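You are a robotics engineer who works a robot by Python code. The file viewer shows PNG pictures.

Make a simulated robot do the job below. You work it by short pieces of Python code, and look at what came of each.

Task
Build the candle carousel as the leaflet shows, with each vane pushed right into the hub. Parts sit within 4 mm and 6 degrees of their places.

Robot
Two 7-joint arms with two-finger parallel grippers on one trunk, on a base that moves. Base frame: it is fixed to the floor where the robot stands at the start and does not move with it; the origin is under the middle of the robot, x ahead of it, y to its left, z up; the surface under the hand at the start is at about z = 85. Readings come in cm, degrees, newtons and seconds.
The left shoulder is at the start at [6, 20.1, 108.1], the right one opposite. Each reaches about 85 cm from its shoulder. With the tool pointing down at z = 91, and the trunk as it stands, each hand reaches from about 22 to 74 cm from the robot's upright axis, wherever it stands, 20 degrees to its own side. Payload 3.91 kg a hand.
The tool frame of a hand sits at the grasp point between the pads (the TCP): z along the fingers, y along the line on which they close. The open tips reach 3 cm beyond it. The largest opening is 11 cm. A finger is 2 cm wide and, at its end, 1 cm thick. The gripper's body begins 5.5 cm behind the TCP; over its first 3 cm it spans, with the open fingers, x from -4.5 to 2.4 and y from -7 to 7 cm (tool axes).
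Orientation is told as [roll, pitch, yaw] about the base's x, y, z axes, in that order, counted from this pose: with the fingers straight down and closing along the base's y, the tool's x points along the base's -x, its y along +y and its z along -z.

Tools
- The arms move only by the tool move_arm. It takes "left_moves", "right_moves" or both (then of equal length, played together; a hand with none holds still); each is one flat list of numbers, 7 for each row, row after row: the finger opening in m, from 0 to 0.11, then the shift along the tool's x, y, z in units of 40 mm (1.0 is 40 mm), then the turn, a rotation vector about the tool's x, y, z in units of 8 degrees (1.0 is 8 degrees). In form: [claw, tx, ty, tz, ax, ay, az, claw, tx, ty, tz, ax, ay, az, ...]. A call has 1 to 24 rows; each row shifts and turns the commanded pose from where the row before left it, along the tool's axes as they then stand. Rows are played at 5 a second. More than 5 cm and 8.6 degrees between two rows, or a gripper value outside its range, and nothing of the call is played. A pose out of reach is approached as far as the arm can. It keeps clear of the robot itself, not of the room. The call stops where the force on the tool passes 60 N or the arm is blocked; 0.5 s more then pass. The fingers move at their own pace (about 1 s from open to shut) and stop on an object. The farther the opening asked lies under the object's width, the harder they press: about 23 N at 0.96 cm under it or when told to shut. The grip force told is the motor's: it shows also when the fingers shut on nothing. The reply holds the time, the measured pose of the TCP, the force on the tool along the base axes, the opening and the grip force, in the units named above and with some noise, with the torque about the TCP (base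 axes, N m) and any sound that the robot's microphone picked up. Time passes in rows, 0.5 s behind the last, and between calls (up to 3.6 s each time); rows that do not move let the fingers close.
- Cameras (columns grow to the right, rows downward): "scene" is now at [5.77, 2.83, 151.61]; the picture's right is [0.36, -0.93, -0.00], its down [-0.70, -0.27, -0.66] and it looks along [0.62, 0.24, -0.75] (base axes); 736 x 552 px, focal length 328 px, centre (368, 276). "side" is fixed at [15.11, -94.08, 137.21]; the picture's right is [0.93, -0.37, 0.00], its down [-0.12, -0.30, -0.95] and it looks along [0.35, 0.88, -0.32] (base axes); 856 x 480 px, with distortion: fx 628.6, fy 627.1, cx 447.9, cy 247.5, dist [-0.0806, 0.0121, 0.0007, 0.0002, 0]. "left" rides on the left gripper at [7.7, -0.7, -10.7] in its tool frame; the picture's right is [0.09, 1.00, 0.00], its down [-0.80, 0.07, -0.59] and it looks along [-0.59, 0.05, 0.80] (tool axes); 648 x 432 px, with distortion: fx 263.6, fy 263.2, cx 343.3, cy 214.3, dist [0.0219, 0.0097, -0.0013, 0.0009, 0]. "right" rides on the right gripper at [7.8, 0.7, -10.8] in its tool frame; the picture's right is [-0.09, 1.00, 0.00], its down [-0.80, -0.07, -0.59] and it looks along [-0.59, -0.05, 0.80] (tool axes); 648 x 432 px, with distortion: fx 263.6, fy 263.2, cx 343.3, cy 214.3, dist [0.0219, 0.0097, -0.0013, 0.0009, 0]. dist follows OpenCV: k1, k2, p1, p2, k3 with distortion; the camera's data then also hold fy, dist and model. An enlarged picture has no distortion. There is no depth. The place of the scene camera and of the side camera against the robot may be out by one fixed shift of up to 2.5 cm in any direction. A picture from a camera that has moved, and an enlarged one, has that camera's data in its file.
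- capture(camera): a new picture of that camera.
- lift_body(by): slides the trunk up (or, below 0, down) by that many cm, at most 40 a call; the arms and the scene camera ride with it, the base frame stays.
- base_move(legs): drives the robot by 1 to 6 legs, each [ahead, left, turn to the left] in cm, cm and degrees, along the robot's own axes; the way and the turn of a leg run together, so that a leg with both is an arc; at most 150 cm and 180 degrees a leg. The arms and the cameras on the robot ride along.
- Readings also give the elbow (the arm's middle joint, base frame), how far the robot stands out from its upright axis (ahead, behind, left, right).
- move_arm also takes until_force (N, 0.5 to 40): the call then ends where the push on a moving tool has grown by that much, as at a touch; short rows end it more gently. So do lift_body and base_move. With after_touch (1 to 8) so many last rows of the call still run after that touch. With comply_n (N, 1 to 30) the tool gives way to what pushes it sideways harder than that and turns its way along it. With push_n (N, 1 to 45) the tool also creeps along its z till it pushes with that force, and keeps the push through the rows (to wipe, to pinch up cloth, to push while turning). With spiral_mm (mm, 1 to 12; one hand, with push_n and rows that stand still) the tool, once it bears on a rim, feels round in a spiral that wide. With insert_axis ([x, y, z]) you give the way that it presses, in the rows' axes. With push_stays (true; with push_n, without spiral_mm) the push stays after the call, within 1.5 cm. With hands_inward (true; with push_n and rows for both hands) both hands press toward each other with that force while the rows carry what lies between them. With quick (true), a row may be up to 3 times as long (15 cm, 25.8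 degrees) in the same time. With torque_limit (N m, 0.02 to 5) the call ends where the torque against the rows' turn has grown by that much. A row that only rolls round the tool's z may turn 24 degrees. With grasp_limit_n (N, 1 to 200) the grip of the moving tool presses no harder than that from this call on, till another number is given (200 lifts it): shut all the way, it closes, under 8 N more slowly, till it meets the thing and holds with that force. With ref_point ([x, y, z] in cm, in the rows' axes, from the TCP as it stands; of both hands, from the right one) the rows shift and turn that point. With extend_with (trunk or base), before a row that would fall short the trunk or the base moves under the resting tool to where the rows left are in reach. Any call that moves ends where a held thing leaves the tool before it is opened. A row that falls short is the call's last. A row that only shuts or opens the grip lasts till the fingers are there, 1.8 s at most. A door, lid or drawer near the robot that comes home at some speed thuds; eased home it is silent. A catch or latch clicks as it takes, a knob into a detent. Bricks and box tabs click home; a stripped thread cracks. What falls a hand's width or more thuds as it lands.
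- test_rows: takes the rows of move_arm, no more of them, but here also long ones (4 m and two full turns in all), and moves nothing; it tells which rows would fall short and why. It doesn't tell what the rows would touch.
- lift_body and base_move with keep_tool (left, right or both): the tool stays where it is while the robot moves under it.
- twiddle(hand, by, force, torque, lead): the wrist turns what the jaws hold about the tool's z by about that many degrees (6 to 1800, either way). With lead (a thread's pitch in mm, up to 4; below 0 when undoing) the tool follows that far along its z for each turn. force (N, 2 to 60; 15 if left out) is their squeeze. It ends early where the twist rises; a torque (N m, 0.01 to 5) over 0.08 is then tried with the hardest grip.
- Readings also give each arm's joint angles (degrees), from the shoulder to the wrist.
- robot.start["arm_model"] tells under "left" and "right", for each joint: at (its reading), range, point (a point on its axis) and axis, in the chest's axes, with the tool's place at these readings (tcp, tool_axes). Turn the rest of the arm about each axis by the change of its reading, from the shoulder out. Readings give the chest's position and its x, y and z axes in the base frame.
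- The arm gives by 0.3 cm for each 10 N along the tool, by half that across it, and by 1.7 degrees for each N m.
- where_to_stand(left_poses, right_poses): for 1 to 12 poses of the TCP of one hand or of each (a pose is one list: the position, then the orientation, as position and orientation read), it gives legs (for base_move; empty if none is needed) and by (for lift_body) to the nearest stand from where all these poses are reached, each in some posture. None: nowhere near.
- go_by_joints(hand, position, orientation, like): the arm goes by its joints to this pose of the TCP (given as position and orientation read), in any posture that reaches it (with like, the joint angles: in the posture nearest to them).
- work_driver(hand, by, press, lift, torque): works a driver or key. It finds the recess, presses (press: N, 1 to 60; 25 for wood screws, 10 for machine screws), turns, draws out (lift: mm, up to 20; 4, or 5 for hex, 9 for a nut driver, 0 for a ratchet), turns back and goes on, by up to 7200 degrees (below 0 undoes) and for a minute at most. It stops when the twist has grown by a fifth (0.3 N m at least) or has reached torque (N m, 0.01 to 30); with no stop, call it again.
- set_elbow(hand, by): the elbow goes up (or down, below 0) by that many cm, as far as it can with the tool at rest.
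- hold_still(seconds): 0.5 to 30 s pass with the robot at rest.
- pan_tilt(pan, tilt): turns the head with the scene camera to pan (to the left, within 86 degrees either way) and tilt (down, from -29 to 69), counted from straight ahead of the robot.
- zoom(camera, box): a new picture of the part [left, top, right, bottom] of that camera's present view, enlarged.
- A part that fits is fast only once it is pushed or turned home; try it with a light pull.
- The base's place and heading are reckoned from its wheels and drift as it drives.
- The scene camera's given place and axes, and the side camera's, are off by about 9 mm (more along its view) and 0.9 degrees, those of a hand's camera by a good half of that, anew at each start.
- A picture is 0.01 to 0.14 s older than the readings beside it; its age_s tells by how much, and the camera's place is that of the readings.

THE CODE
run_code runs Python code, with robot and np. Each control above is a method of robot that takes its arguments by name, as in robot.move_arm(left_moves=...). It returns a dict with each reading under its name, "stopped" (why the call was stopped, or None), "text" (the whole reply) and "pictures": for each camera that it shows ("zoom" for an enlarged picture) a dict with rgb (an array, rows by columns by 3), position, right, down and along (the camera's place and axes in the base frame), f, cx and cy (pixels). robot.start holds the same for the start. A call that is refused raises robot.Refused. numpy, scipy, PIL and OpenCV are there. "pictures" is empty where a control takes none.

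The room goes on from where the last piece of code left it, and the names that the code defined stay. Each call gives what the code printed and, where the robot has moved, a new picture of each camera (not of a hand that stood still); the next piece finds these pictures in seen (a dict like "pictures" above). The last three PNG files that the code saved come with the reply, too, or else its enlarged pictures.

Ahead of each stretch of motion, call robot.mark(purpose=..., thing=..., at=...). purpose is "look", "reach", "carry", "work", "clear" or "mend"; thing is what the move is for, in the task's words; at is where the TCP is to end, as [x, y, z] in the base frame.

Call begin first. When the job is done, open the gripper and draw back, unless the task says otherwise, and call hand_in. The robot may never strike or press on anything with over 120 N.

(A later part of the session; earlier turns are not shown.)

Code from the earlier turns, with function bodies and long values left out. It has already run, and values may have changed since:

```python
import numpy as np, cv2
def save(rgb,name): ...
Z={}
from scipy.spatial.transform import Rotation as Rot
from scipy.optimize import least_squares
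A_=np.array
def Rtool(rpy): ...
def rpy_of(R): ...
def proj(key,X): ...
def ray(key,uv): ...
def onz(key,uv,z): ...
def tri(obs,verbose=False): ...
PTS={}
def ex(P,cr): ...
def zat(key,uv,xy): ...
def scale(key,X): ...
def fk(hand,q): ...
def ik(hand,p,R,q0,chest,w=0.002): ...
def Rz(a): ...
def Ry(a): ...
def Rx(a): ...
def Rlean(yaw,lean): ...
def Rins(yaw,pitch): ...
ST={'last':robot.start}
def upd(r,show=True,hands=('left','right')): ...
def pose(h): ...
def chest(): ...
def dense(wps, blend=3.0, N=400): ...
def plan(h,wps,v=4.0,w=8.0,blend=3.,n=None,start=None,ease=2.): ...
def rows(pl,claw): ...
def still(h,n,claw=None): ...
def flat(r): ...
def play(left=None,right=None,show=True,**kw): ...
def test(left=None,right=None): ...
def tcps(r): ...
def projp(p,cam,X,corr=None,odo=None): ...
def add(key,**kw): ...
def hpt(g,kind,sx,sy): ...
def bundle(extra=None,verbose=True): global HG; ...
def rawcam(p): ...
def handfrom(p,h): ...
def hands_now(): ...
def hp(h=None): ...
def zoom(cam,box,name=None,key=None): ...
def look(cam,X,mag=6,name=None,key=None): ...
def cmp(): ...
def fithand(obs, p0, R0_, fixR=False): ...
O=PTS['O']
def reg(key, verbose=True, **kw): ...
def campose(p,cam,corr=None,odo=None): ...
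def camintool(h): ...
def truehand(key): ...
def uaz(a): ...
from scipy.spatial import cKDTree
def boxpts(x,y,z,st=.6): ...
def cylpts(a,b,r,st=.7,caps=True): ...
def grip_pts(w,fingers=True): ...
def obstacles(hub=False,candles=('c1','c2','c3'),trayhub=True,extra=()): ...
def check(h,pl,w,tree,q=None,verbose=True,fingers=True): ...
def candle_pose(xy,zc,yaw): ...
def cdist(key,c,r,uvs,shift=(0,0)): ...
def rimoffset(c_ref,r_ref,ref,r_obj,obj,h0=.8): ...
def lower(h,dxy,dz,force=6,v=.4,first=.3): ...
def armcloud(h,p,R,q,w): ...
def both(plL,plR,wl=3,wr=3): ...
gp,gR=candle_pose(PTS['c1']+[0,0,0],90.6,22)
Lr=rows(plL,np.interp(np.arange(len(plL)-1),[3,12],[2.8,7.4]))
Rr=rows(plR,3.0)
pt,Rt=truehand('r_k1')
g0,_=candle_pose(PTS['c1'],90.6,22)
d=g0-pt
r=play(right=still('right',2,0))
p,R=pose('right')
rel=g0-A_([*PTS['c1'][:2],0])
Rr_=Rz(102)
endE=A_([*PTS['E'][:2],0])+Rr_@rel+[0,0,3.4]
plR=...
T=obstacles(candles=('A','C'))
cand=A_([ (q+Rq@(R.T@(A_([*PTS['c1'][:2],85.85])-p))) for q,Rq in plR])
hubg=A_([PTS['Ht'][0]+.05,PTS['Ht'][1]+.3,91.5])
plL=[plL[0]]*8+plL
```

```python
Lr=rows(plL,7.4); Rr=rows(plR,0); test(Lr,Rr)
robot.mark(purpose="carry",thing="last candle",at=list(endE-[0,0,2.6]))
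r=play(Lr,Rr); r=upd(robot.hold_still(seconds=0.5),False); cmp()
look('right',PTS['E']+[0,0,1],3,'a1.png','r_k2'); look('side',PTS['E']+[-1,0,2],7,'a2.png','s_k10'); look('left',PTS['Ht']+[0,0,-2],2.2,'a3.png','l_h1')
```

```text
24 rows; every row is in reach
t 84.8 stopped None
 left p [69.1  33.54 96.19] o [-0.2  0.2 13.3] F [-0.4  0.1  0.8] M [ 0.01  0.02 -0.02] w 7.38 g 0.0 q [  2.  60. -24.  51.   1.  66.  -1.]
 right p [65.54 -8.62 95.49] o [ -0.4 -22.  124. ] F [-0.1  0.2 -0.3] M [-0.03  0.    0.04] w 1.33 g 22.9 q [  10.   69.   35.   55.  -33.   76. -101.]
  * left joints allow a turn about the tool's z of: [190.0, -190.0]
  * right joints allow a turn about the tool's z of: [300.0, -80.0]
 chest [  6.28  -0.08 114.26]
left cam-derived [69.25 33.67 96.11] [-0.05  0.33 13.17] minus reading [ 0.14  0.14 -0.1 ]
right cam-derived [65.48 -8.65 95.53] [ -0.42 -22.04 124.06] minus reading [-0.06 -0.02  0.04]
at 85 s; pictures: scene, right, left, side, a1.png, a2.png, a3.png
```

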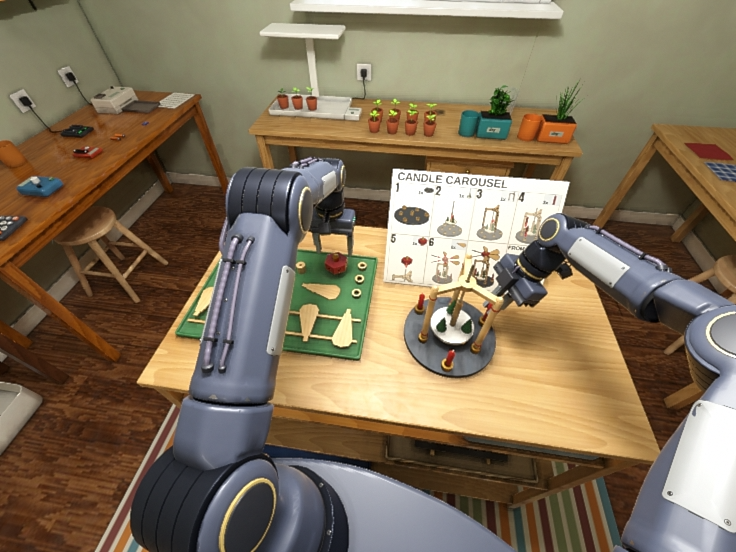

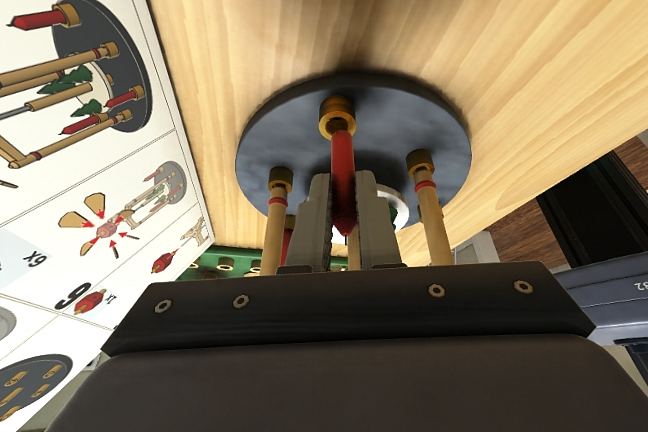

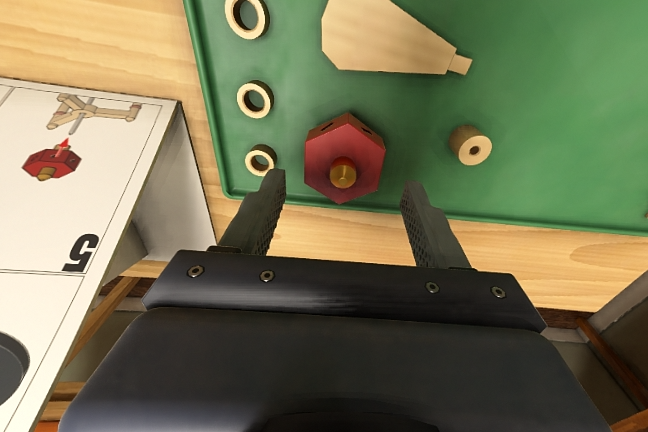

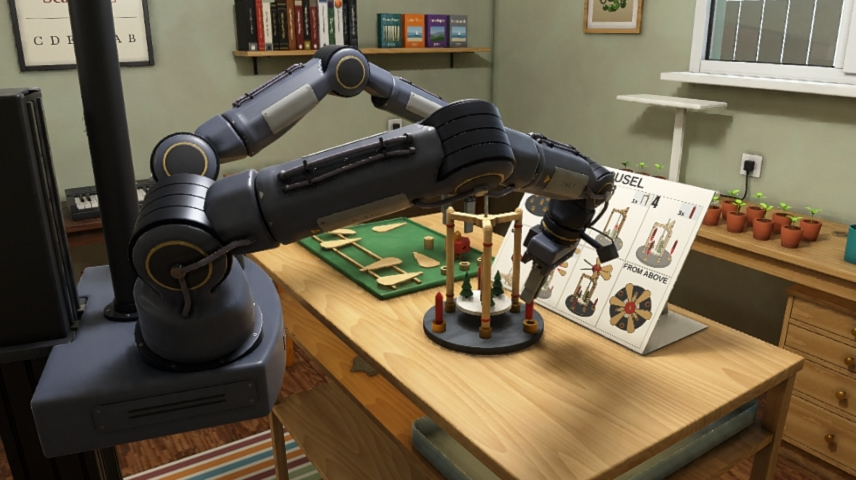

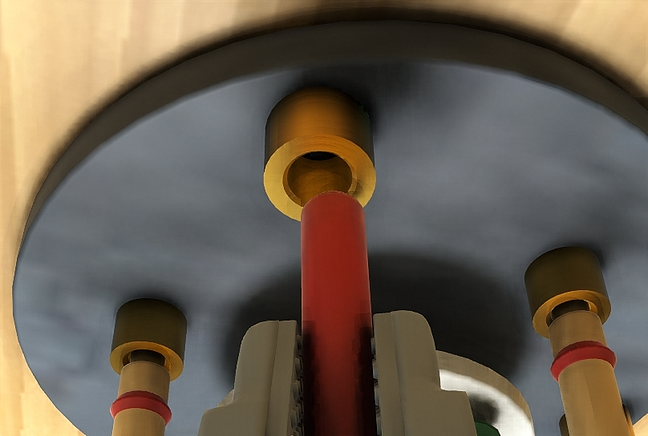

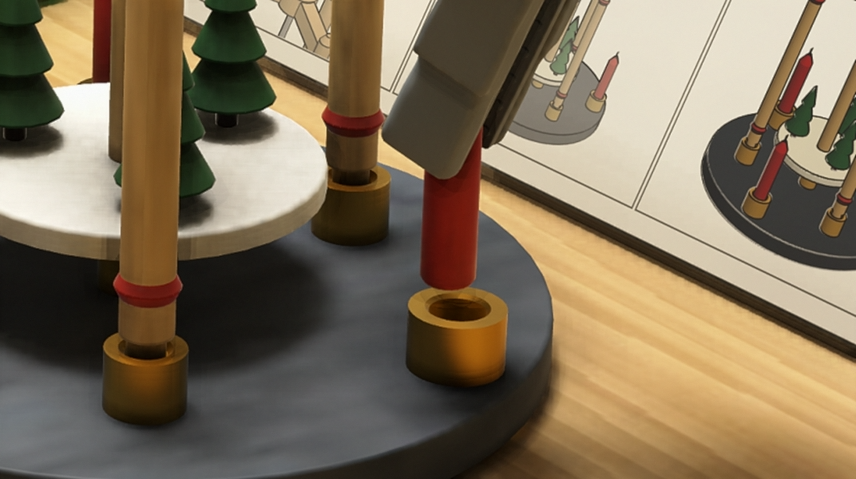

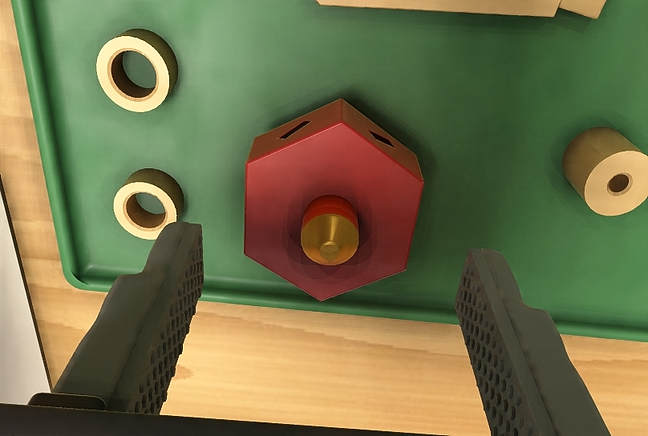

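```python
off=rimoffset(PTS['E'],1.22,{'r_k2':[(263,180),(375,178),(318,135)],'s_k10':[(408,309),(508,311),(458,288),(458,330)]},
 .67,{'r_k2':[(301,216),(365,214),(332,191)],'s_k10':[(421,277),(476,278),(448,289)]},1.0)
assert np.hypot(*off[:2])<.5
r=lower('right',-off[:2],off[2]+2.5,12,first=.4)
look('side',PTS['E']+[-1,0,2],7,'a1.png','s_k11')
# hub in the left hand's view
zt=PTS['Ht'][2]-2.13
hv=[onz('l_h1',uv,zt) for uv in [(342,122),(424,182),(406,269),(321,301),(243,254),(246,164)]]
c=np.mean(hv,0); pt,Rt=truehand('l_h1')
print(c,[ (np.linalg.norm(v-c).round(2),np.degrees(np.arctan2(*(v-c)[[1,0]])).round(1)) for v in hv],Rt.T@(c-pt),rpy_of(Rt))
```

```text
r_k2 shift [-4.24 -2.89] res [ 0.93  0.93 -0.  ]
s_k10 shift [0.09 3.67] res [ 1.17  1.12  0.14 -0.08]
offset [-0.32 -0.02  0.92] res [ 1.24  1.15  0.25  0.71  0.42 -0.12]
t 87.8 stopped stopped in row 10 (right hand): the force on the tool changed by as much as was asked; the commanded pose now lies on the row's line, as far along as the tool got
 right p [65.9  -8.48 93.06] o [ -0.2 -22.1 124. ] F [-1.4 -1.5  2.6] M [-0.02  0.13 -0.02] w 1.33 g 23.1 q [  10.   72.   34.   53.  -34.   75. -102.]
  * right joints allow a turn about the tool's z of: [300.0, -80.0]
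  * stopped in row 10 (right hand): the force on the tool changed by as much as was asked; the commanded pose now lies on the row's line, as far along as the tool got
 chest [  6.23  -0.1  114.25]
sank 2.43
[69.14 33.52 90.35] [(np.float64(3.18), np.float64(-167.7)), (np.float64(3.21), np.float64(132.5)), (np.float64(3.2), np.float64(73.2)), (np.float64(3.22), np.float64(12.6)), (np.float64(3.23), np.float64(-48.0)), (np.float64(3.2), np.float64(-107.3))] [ 0.11 -0.12  5.76] [-0.05  0.33 13.17]
at 88 s; pictures: scene, right, side, a1.png
```

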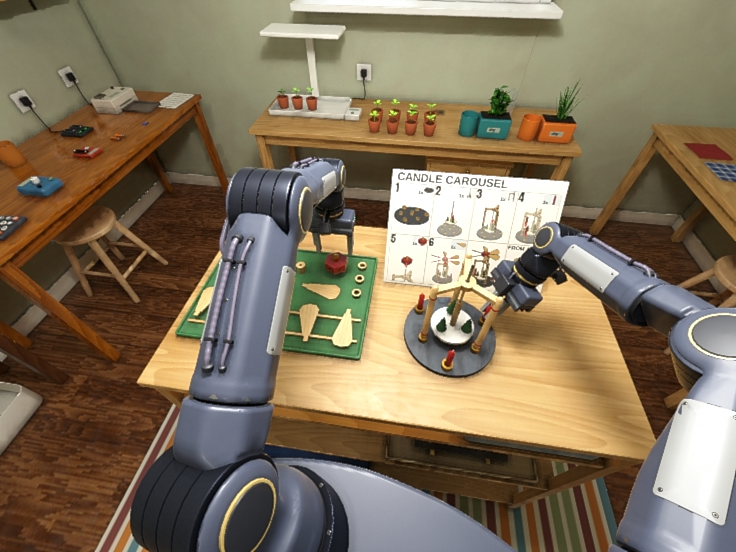

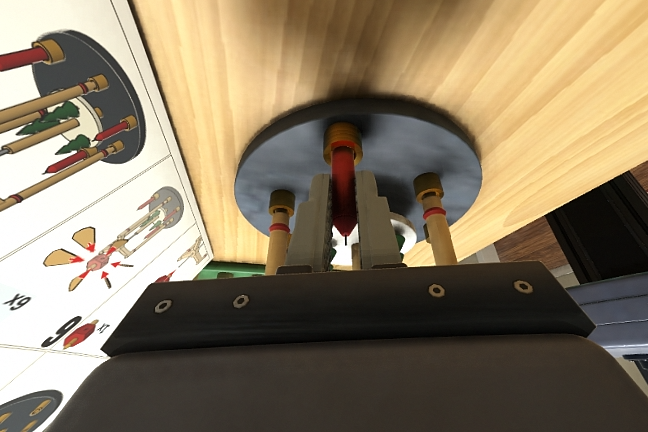

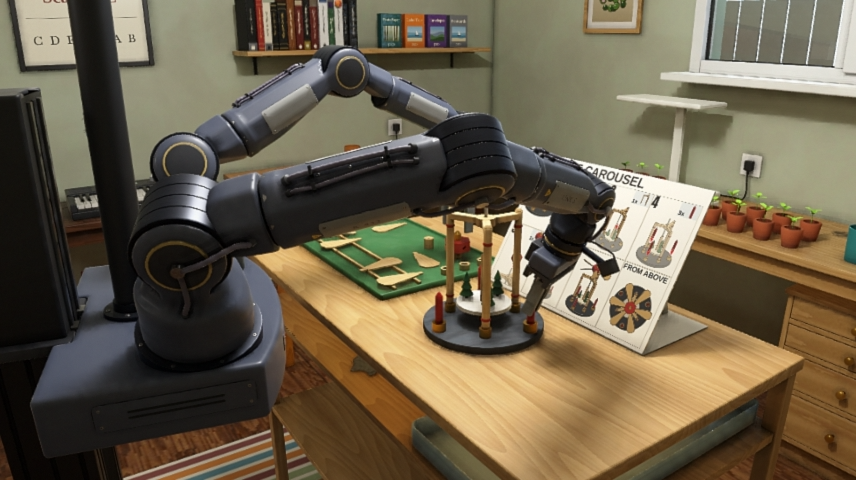

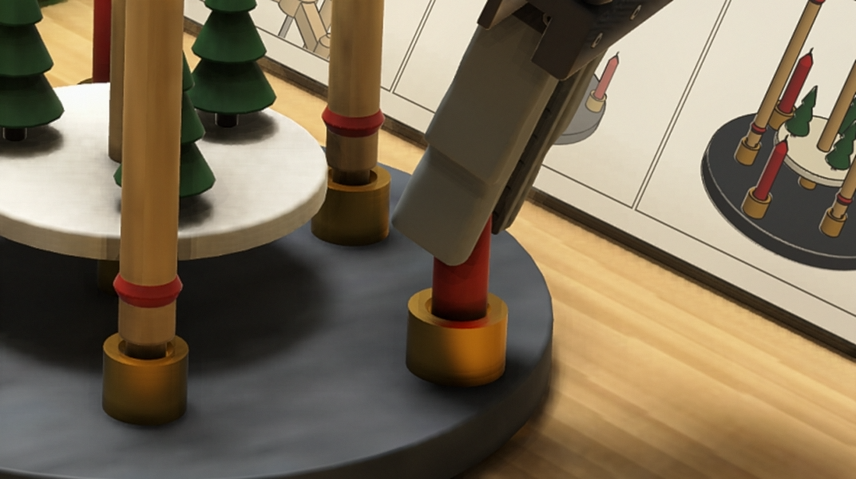

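```python
def vane_axes(phi):
    u=uaz(phi); n=Rz(phi-180)@Rx(-35)@A_([0,0,1.]); return u,np.cross(n,u),n
def ins_pose(c,phi,pitch,ug=7.5,out=0.):
    # the lower fingertip corner lies just under the vane at ug
    R=Rins(phi-180,pitch); u,v,n=vane_axes(phi); X=A_(c)+(2.8+ug+out)*u
    return X-R@A_([.55,0,2.75]),R
c=A_([O[0],O[1],110.9])
for phi in (150,160,170):
  for pitch in (0,12,20,28):
    pL,RL=ins_pose(c,phi,pitch); ql,a,e=armcloud('left',pL,RL,A_([4,25,19,108,15,37,-13.]),5); ta=cKDTree(a); out=[]
    for dy in (-120,-90,-60,-30,0,30,60,90,120,150,180):
        qr,b,e2=armcloud('right',c+[0,0,4.35],Rlean(phi+dy,0),A_([-16,49,23,62,-34,85,np.clip(-119-dy,-170,170)]),1.7); out.append(ta.query(b)[0].min())
    print(phi,pitch,np.round(out,1),np.round(ql))
```

```text
150 0 [0.  0.2 0.1 0.2 0.7 0.2 0.1 0.2 0.1 0.1 0.2] [ -2.  34.  17.  84.   5.  75. -12.]
150 12 [0.3 0.1 0.1 1.4 2.6 0.2 0.2 0.1 0.3 0.1 0.2] [  3.  27.  19.  95.   9.  61. -16.]
150 20 [1.1 1.4 0.1 2.6 3.9 1.2 0.3 1.4 1.6 0.2 0.2] [  6.  23.  21. 102.  13.  51. -19.]
150 28 [2.5 2.7 1.4 3.8 5.2 2.4 1.4 2.7 2.7 0.4 0.3] [ 10.  19.  23. 109.  19.  41. -25.]
160 0 [0.  0.2 0.1 0.2 0.7 0.2 0.1 0.2 0.1 0.1 0.2] [-3. 31. 17. 91.  8. 66. -4.]
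160 12 [0.3 0.1 0.1 1.4 2.6 0.2 0.2 0.1 0.3 0.1 0.2] [ -0.  23.  18. 102.  11.  51.  -7.]
160 20 [1.1 1.4 0.1 2.6 3.9 1.2 0.3 1.4 1.6 0.2 0.2] [  2.  19.  19. 109.  14.  41.  -9.]
160 28 [2.5 2.7 1.4 3.8 5.2 2.4 1.4 2.7 2.7 0.4 0.3] [  4.  16.  22. 116.  19.  30. -14.]
170 0 [0.  0.2 0.1 0.2 0.7 0.2 0.1 0.2 0.1 0.1 0.2] [-5. 27. 16. 97.  9. 58.  5.]
170 12 [0.3 0.1 0.1 1.4 2.6 0.2 0.2 0.1 0.3 0.1 0.2] [ -5.  21.  16. 107.  11.  42.   4.]
170 20 [1.1 1.4 0.1 2.6 3.9 1.2 0.3 1.4 1.6 0.2 0.2] [ -5.  17.  16. 114.  12.  31.   4.]
170 28 [2.5 2.7 1.4 3.8 5.2 2.4 1.4 2.7 2.2 0.4 0.3] [ -7.  14.  15. 120.  13.  19.   4.]
at 88 s; pictures: none, as the robot has not moved
```

```python
p,R=pose('right')
plR=plan('right',[(p+[1.2,-1.8,7],R),([64,-19,110],Rlean(140,10)),([61,-23,118.5],Rlean(155,0))],v=3.5,blend=2.5)
check('right',plR,3,obstacles(candles=('A','C','E')))
pl_,Rl=pose('left'); d=Rt@A_([.11,-.12,0])
plL=plan('left',[(pl_+d+[0,0,-1.5],Rz(-.6)@Ry(-.3)@Rl),(pl_+d+[0,0,-4.7],Rz(-.6)@Ry(-.3)@Rl)],v=1.2,blend=.5)
robot.mark(purpose="clear",thing="last candle",at=[61,-23,118.5])
r=play(right=still('right',1,3.0),show=False)
Lr=rows(plL,7.4); Rr=rows(plR,3.0); test(Lr,Rr)
robot.mark(purpose="reach",thing="hub",at=list(plL[-1][0]))
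r=play(Lr,Rr)
r=play(still('left',2,0))
look('left',PTS['Ht']+[0,0,-2],2.2,'a1.png','l_h2'); look('side',O+[0,0,3],4,'a2.png','s_all1'); look('side',O+[0,0,20],6,'a3.png','s_t2');look('scene',O+[0,0,19],6,None,'c_t2')
```

```text
right hand gap [ 0.5  0.6  0.6  2.9  5.6  8.4  9.6 10.5 11.7 13.4 15.  15.7] arm gap 9.0 low 89.9 ik 0.0 q [  17.   36.   41.   67.  -41.   92. -134.]
11 rows; every row is in reach
t 91.7 stopped None
 left p [68.98 33.65 91.56] o [-0.1 -0.1 12.7] F [ 0.9  0.7 -0.4] M [-0.01  0.03  0.03] w 7.38 g 0.1 q [  4.  64. -23.  52.   2.  60.  -1.]
 right p [ 61.03 -23.   118.7 ] o [ -0.1  -0.2 154.9] F [-1.2 -0.3 -0.6] M [ 0.01 -0.02  0.02] w 3.02 g 0.0 q [  15.   37.   40.   65.  -42.   92. -134.]
  * left joints allow a turn about the tool's z of: [190.0, -190.0]
  * right joints allow a turn about the tool's z of: [330.0, -40.0]
 chest [  6.24  -0.12 114.31]
t 93.4 stopped None
 left p [69.   33.68 91.55] o [-0.2 -0.1 12.8] F [-0.7  0.6 -0.6] M [-0.01  0.   -0.03] w 5.56 g 23.1 q [  4.  64. -23.  52.   2.  61.  -2.]
  * left_mean force: [0.04, -0.12, 0.04]
  * right_mean force: [-0.1, 0.05, 0.06]
  * left joints allow a turn about the tool's z of: [190.0, -190.0]
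 chest [  6.24  -0.11 114.31]
at 93 s; pictures: scene, right, left, side, a1.png, a2.png, a3.png
```

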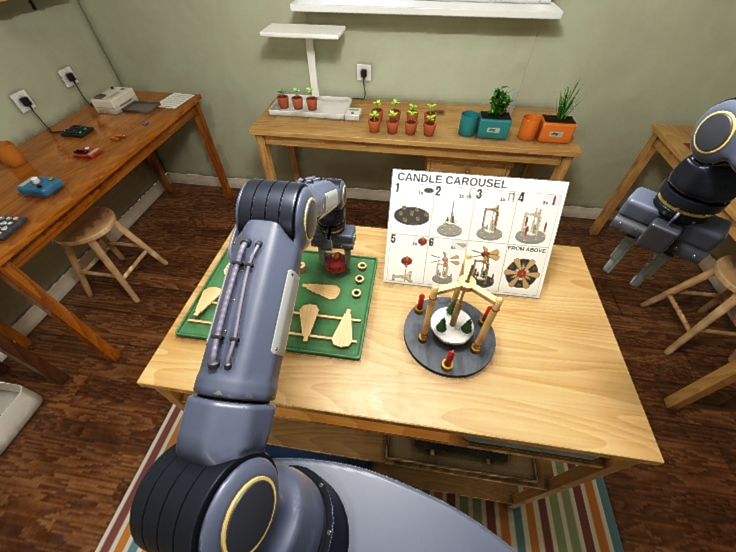

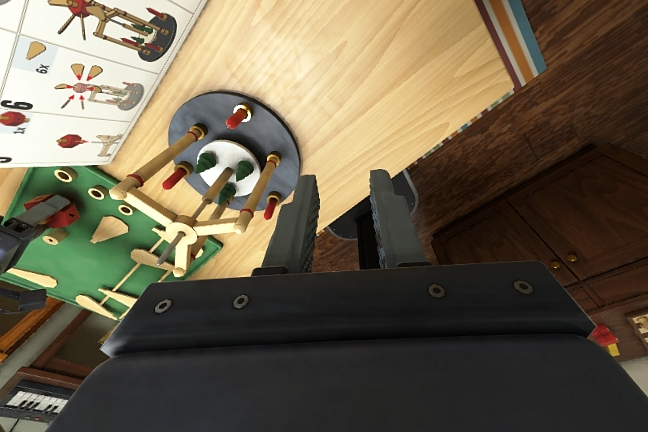

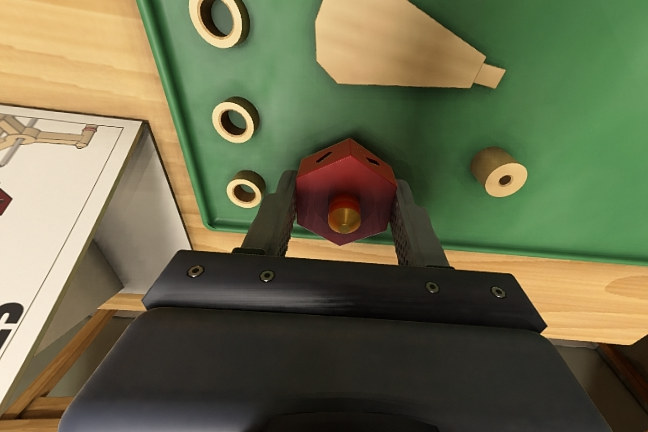

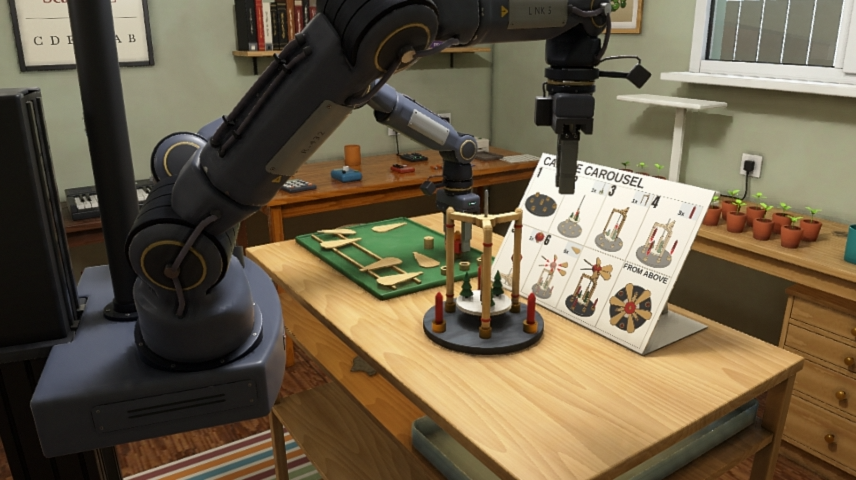

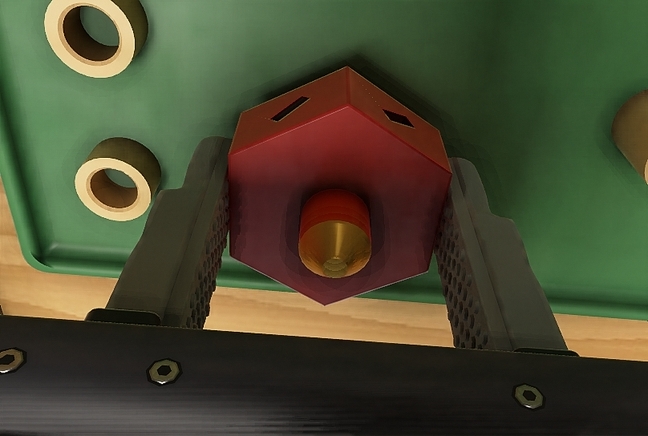

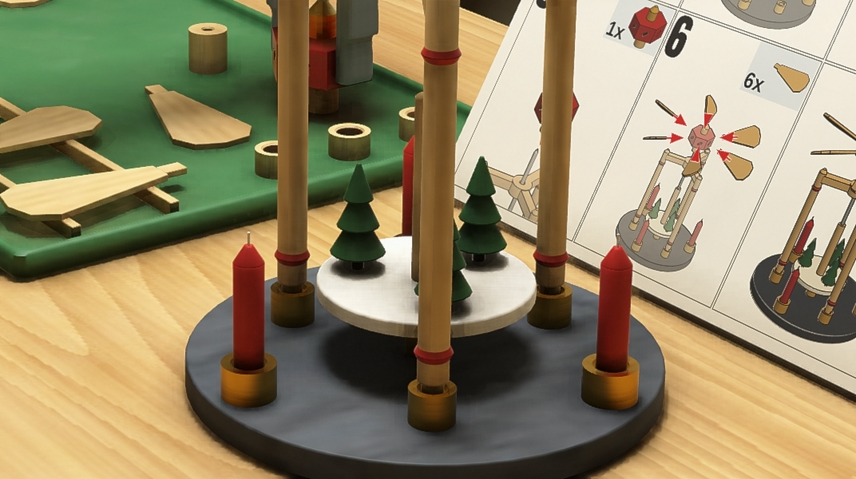

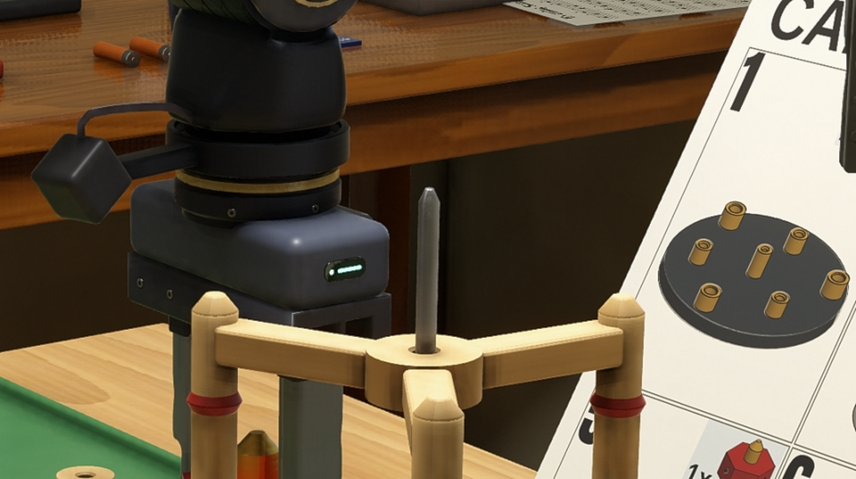

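```python
p,R=pose('left'); d=PTS['tip2']-PTS['Ht']; d[2]=0
end=p+d+[0,-.25,25.8]
pl=plan('left',[(p+[0,0,7],R),(p+[-4,-12,23],R),(end+[.3,1.5,1.8],Rz(-2.6)@R),(end,Rz(-2.6)@R)],v=3.8,blend=3)
T=obstacles(candles=('A','C','E'),trayhub=False); check('left',pl,5.6,T); both(pl,[pose('right')],5.6,3)
print(np.round(T.query(A_([q+[0,0,-5.6] for q,_ in pl]))[0],1)); test(rows(pl,0))
robot.mark(purpose="carry",thing="hub",at=list(end-[0,0,4]))
r=play(rows(pl,0)+still('left',2,0)); cmp()
look('side',O+[0,0,22],6,'a1.png','s_h3'); look('scene',O+[0,0,22],6,'a2.png','c_h3'); look('right',O+[0,0,22],4,'a3.png','r_h3')
```

```text
left hand gap [ 7.   7.1  7.3  7.6  8.1  9.3 10.9 12.7 15.  14.3 11.8 10.1  7.1  5.1  4.9  4.7  4.4] arm gap 14.4 low 88.5 ik 0.0 q [-42.  48. -23.  58.  -2.  84.  36.]
arms gap [28.2 28.2 28.1 28.1 28.1 28.1 28.1 28.  28.  27.3 23.8 20.3 16.8 13.3  9.9  7.5  6.9]
[14.1 14.1 14.  13.7 12.8 12.3 12.5 13.5 15.1 16.7 13.7 10.9  8.7  6.7  3.7  1.8  1.1]
16 rows; every row is in reach
t 97.7 stopped None
 left p [ 59.6   -0.59 117.24] o [-0.2 -0.1 10.1] F [-0.5 -0.3 -0.8] M [-0.01 -0.02  0.01] w 5.56 g 22.9 q [-41.  48. -23.  58.  -1.  84.  34.]
  * left_mean force: [0.0, -0.04, -0.57]
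  * right_mean force: [0.05, -0.37, 0.14]
  * left joints allow a turn about the tool's z of: [220.0, -160.0]
 chest [  6.21  -0.18 114.22]
left cam-derived [ 59.68  -0.74 117.31] [-0.2  -0.    9.84] minus reading [ 0.08 -0.15  0.07]
right cam-derived [ 60.75 -23.06 118.68] [ -0.12  -0.07 154.97] minus reading [-0.28 -0.02 -0.03]
at 98 s; pictures: scene, left, side, a1.png, a2.png, a3.png
```

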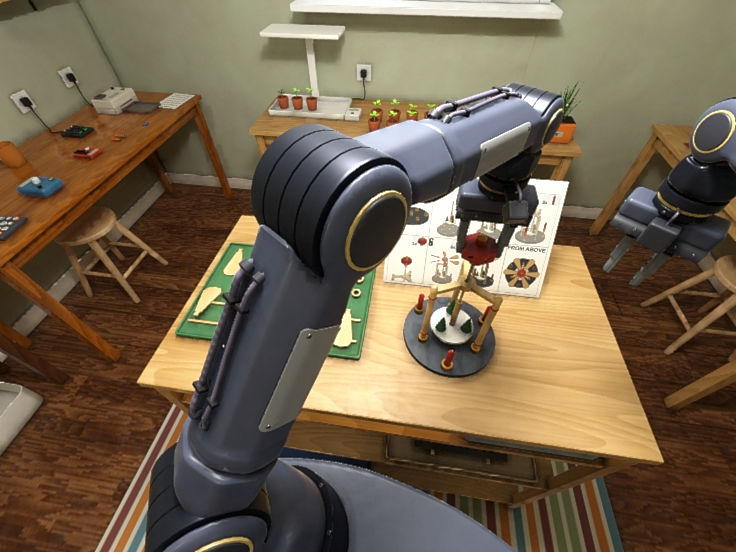

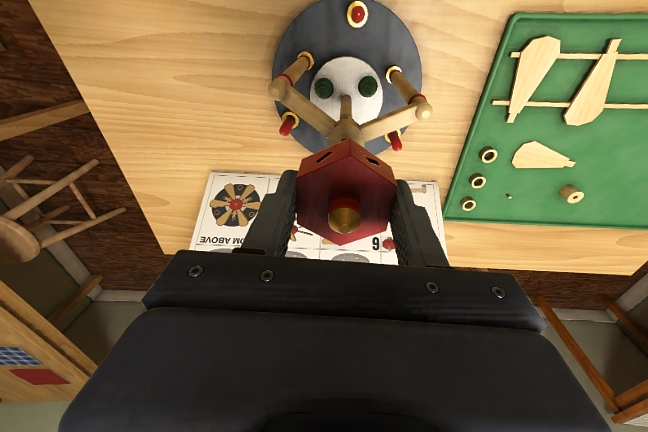

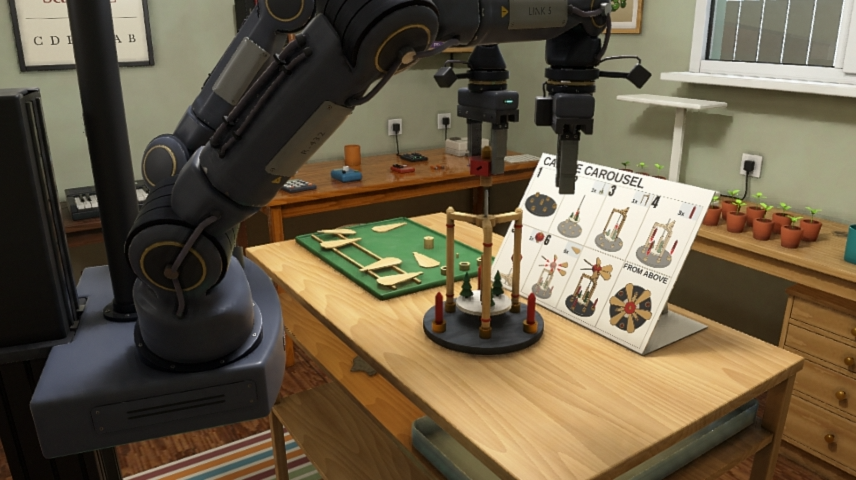

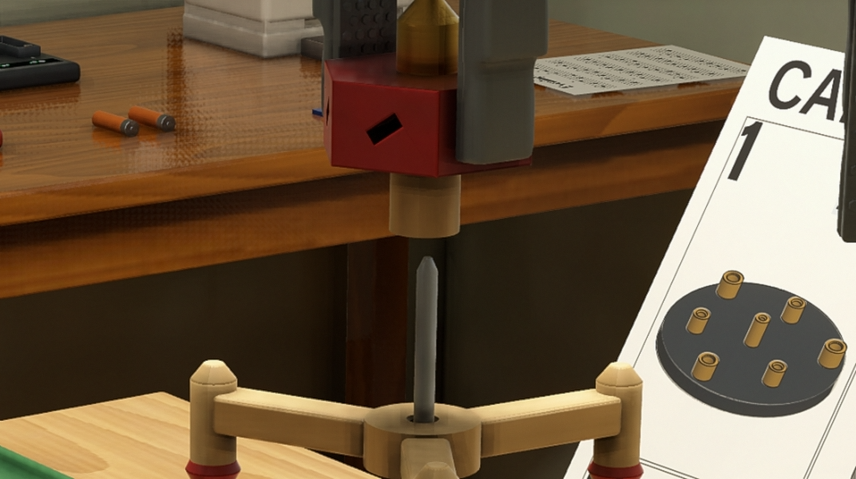

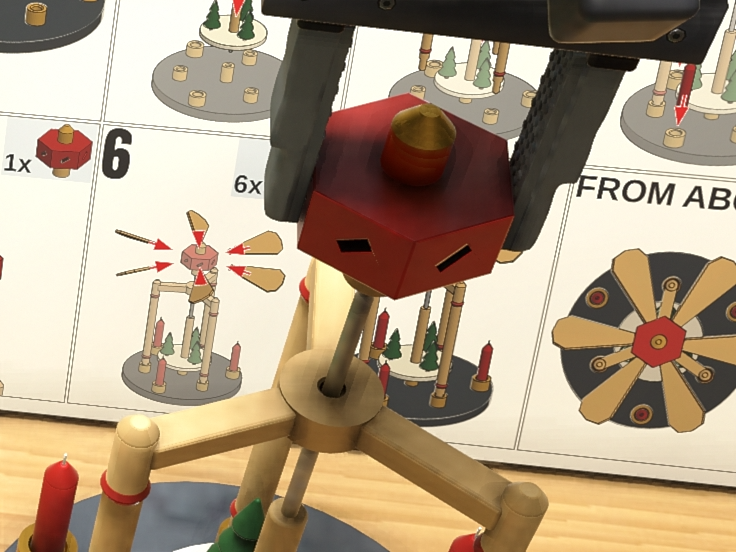

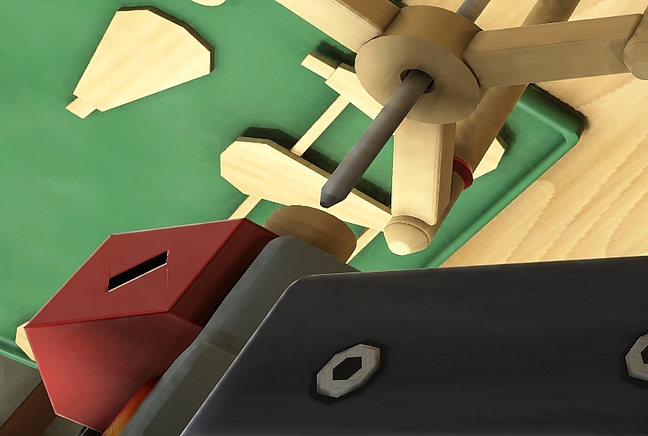

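```python
HR,HH=3.21,1.2
def hv_(k,top): return HR*uaz(30+60*k)+[0,0,HH if top else -HH]   # face 0 looks along +x of the hub frame
def fitpose(obs,p0,R0_,prior=None,verbose=True,sig=None):
    def f(x):
        R=Rot.from_rotvec(np.radians(x[3:])).as_matrix()@R0_; p=p0+x[:3]
        r=[(proj(k,p+R@A_(X))[0]-uv) for k,X,uv in obs]
        if prior is not None: r.append(x/A_(prior))
        return np.concatenate(r)
    s=least_squares(f,np.zeros(6),loss='soft_l1',f_scale=1.5); R=Rot.from_rotvec(np.radians(s.x[3:])).as_matrix()@R0_
    if verbose: print('p',p0+s.x[:3],'rpy',Rot.from_matrix(R).as_euler('xyz',degrees=True),'res',np.round(s.fun[:2*len(obs)],1))
    return p0+s.x[:3],R
obs=[('c_h3',hv_(0,1),(415,242)),('c_h3',hv_(-1,1),(310,194)),('c_h3',hv_(1,1),(514,215)),('c_h3',hv_(3,1),(415,94)),('c_h3',hv_(2,1),(508,141)),('c_h3',hv_(-2,1),(331,112)),
('c_h3',hv_(0,0),(395,299)),('c_h3',hv_(-1,0),(297,248)),('c_h3',hv_(1,0),(491,272)),('c_h3',[0,0,3.33],(426,106)),
('s_h3',hv_(0,1),(331,81)),('s_h3',hv_(1,1),(440,91)),('s_h3',hv_(-1,1),(323,61)),('s_h3',hv_(0,0),(332,166)),('s_h3',hv_(1,0),(437,178)),('s_h3',hv_(2,0),(531,165))]
hc,hR=fitpose(obs,A_([O[0],O[1],114.9]),Rz(160))
save(Z['c_t2']['rgb'],'a1.png')
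ring=tri({'s_h3':(423,418.5),'c_h3':(331,387)},True)
print('stub',zat('s_h3',(424.5,230),hc), 'tip',zat('s_h3',(427,257),hc))
print(proj('c_t2',PTS['tip2']),proj('c_t2',ring))
```

```text
p [ 59.56  -0.92 114.9 ] rpy [  0.68   0.42 159.09] res [ -1.   -0.1   3.4  -4.    0.    0.   -4.8  -1.7   0.5  -1.7 -15.9   4.2  -0.8   1.2   0.2   0.5   0.3   1.5   4.    3.2   1.4  -0.3  -2.   -0.6   3.   -0.4
  -0.2   0.7  -0.4  -0.5   0.7  -0. ]
[ 59.69  -0.79 105.9 ] [0.018, 0.018]
stub [ 59.55  -0.92 111.52] tip [ 59.63  -0.95 110.74]
[[388.82 223.52]] [[352.9  321.73]]
at 98 s; pictures: a1.png
```

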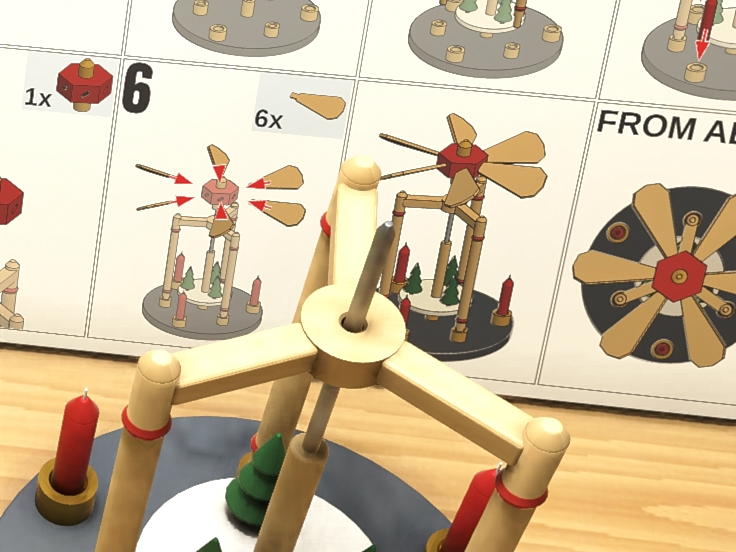

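```python
tp=tri({'s_h3':(427,257),'c_t2':(389.5,224)},True); st=hc+hR@A_([0,0,-3.38]); print(tp-st)
r=lower('left',(tp-st)[:2],5.6,6,v=.4,first=.3)
look('side',O+[0,0,22],6,'a1.png','s_h4')
```

```text
[ 59.66  -0.87 110.71] [0.012, 0.012]
[ 0.09  0.1  -0.81]
t 100.5 stopped stopped in row 11 (left hand): the force on the tool changed by as much as was asked; the commanded pose now lies on the row's line, as far along as the tool got
 left p [ 59.82  -0.57 114.22] o [-0.3 -0.1 10.1] F [-0.8 -1.   2. ] M [ 0.02  0.01 -0.02] w 5.56 g 23.1 q [-40.  49. -23.  62.  -1.  79.  34.]
  * left joints allow a turn about the tool's z of: [230.0, -160.0]
  * stopped in row 11 (left hand): the force on the tool changed by as much as was asked; the commanded pose now lies on the row's line, as far along as the tool got
 chest [  6.19  -0.18 114.21]
sank 3.02
at 100 s; pictures: scene, left, side, a1.png
```

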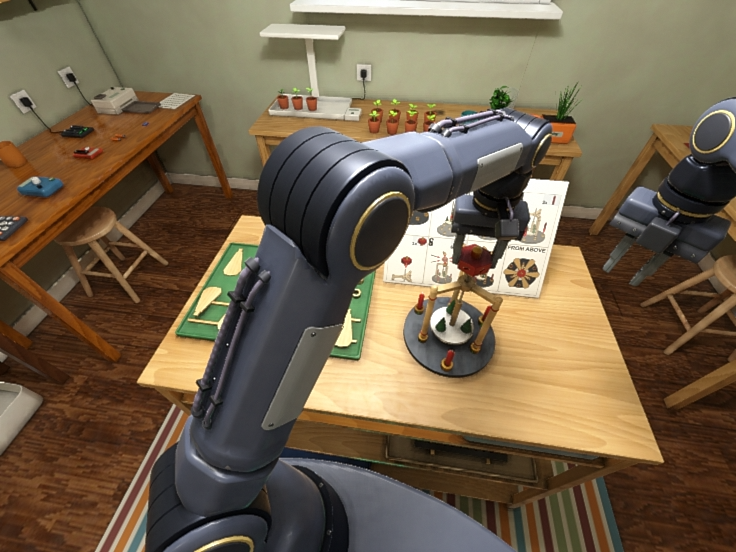

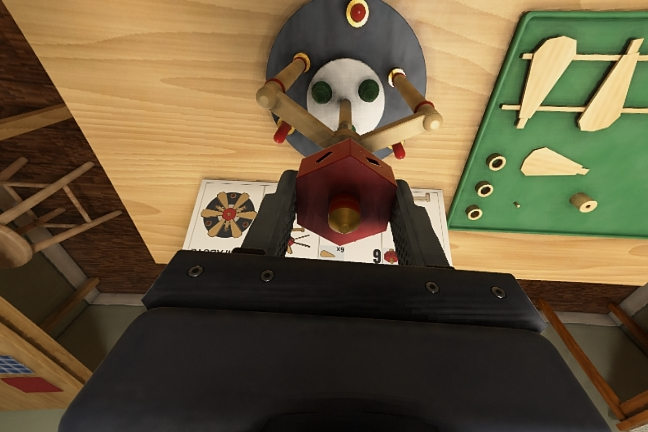

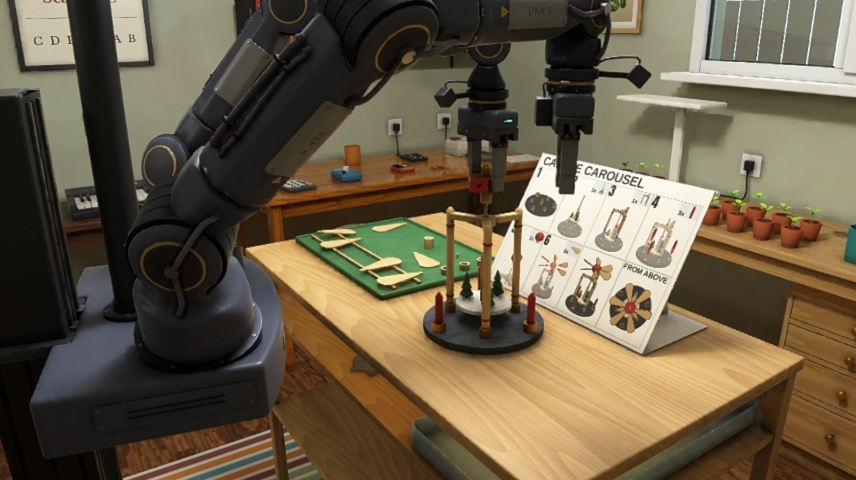

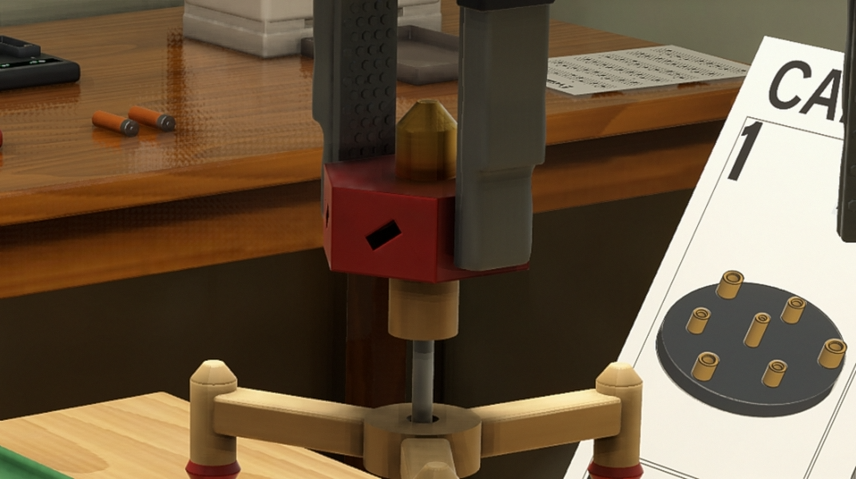

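```python
robot.mark(purpose="work",thing="hub",at=list(pose('left')[0]))
r=play(still('left',6,0),push_n=16)
look('side',O+[0,0,22],6,'a1.png','s_h5'); zoom('side',[575,255,625,290],'a2.png'); zoom('side',[530,250,580,285],'a3.png')
```

```text
t 102.0 stopped None
 left p [ 59.79  -0.62 114.2 ] o [-0.5 -0.4 10. ] F [-1.4 -0.8 16.2] M [-0.02  0.01 -0.01] w 5.56 g 23.2 q [-40.  49. -23.  63.  -1.  78.  34.]
  * left_mean force: [-0.09, -0.08, 13.31]
  * right_mean force: [-0.01, 0.19, -0.2]
  * left joints allow a turn about the tool's z of: [230.0, -160.0]
 chest [  5.98  -0.17 114.27]
at 102 s; pictures: scene, side, a1.png, a2.png, a3.png
```

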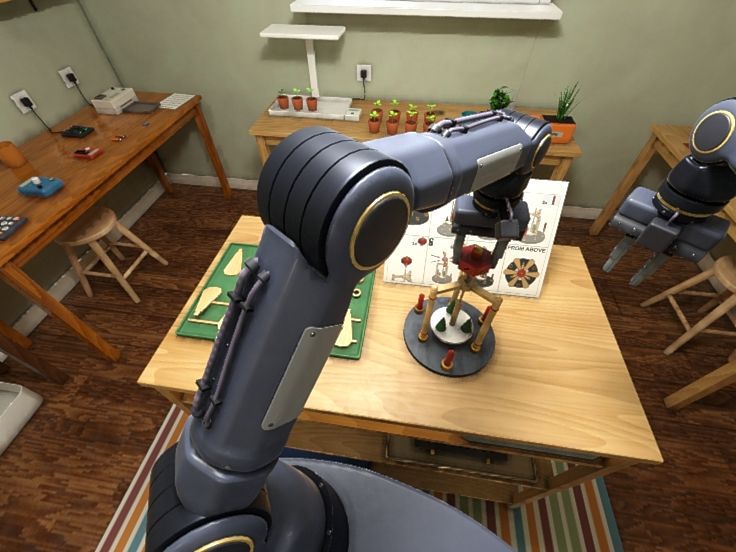

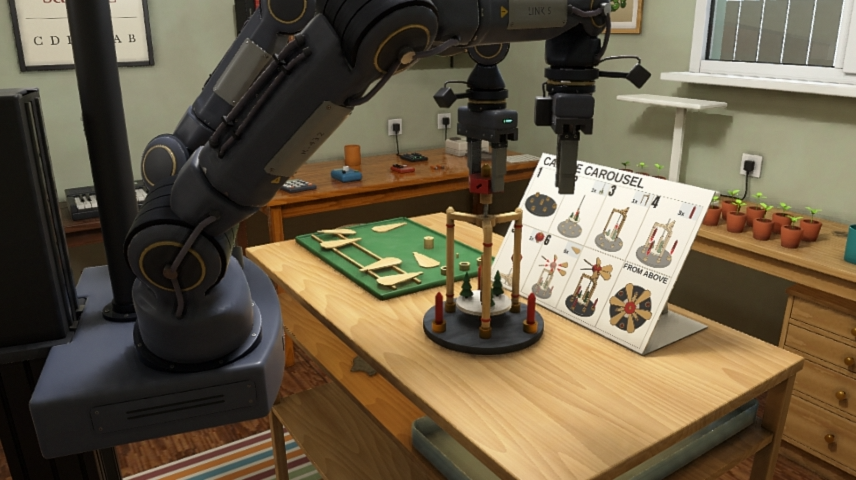

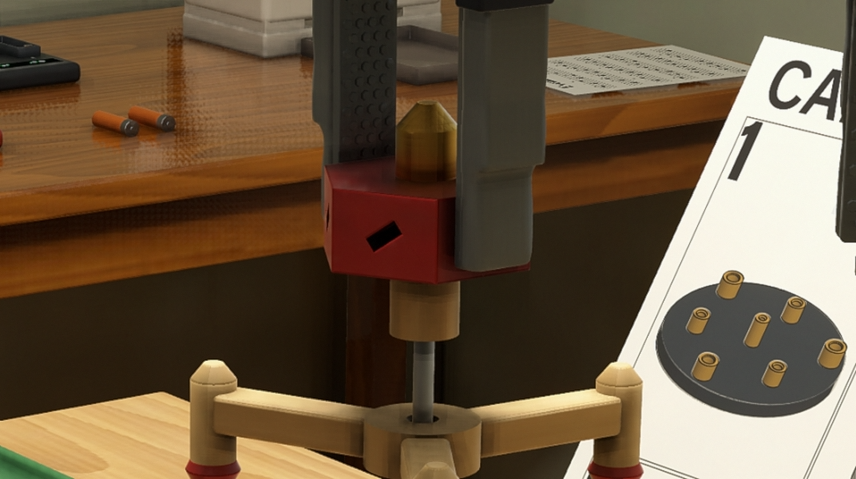

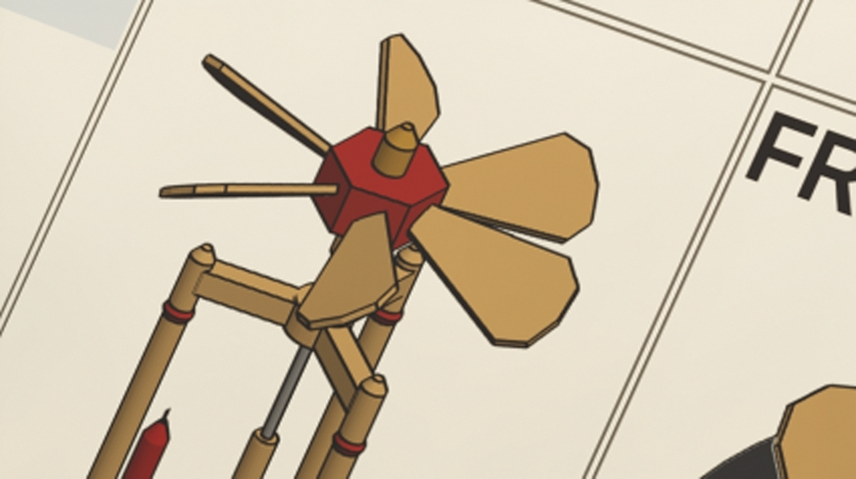

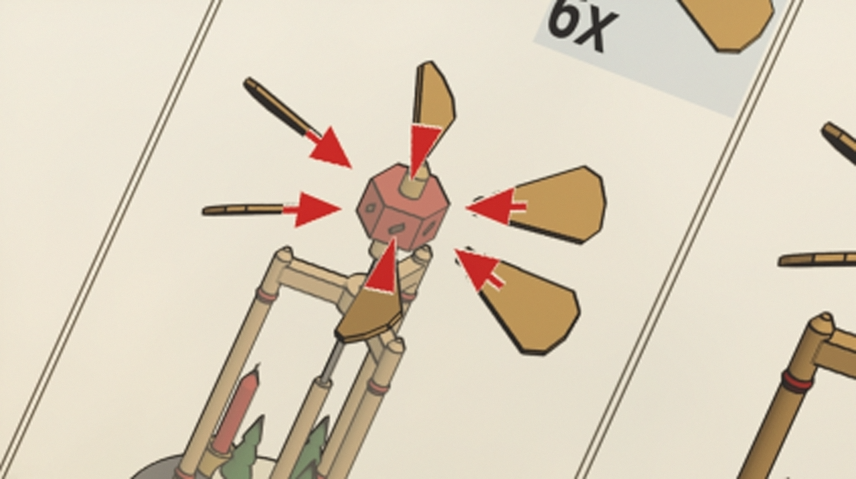

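```python
save(Z['c_v34b']['rgb'],'a1.png'); save(Z['c_v6']['rgb'],'a2.png'); look('left',[56,27,86],2.6,'a3.png','l_v125')
```

```text
at 102 s; pictures: a1.png, a2.png, a3.png
```

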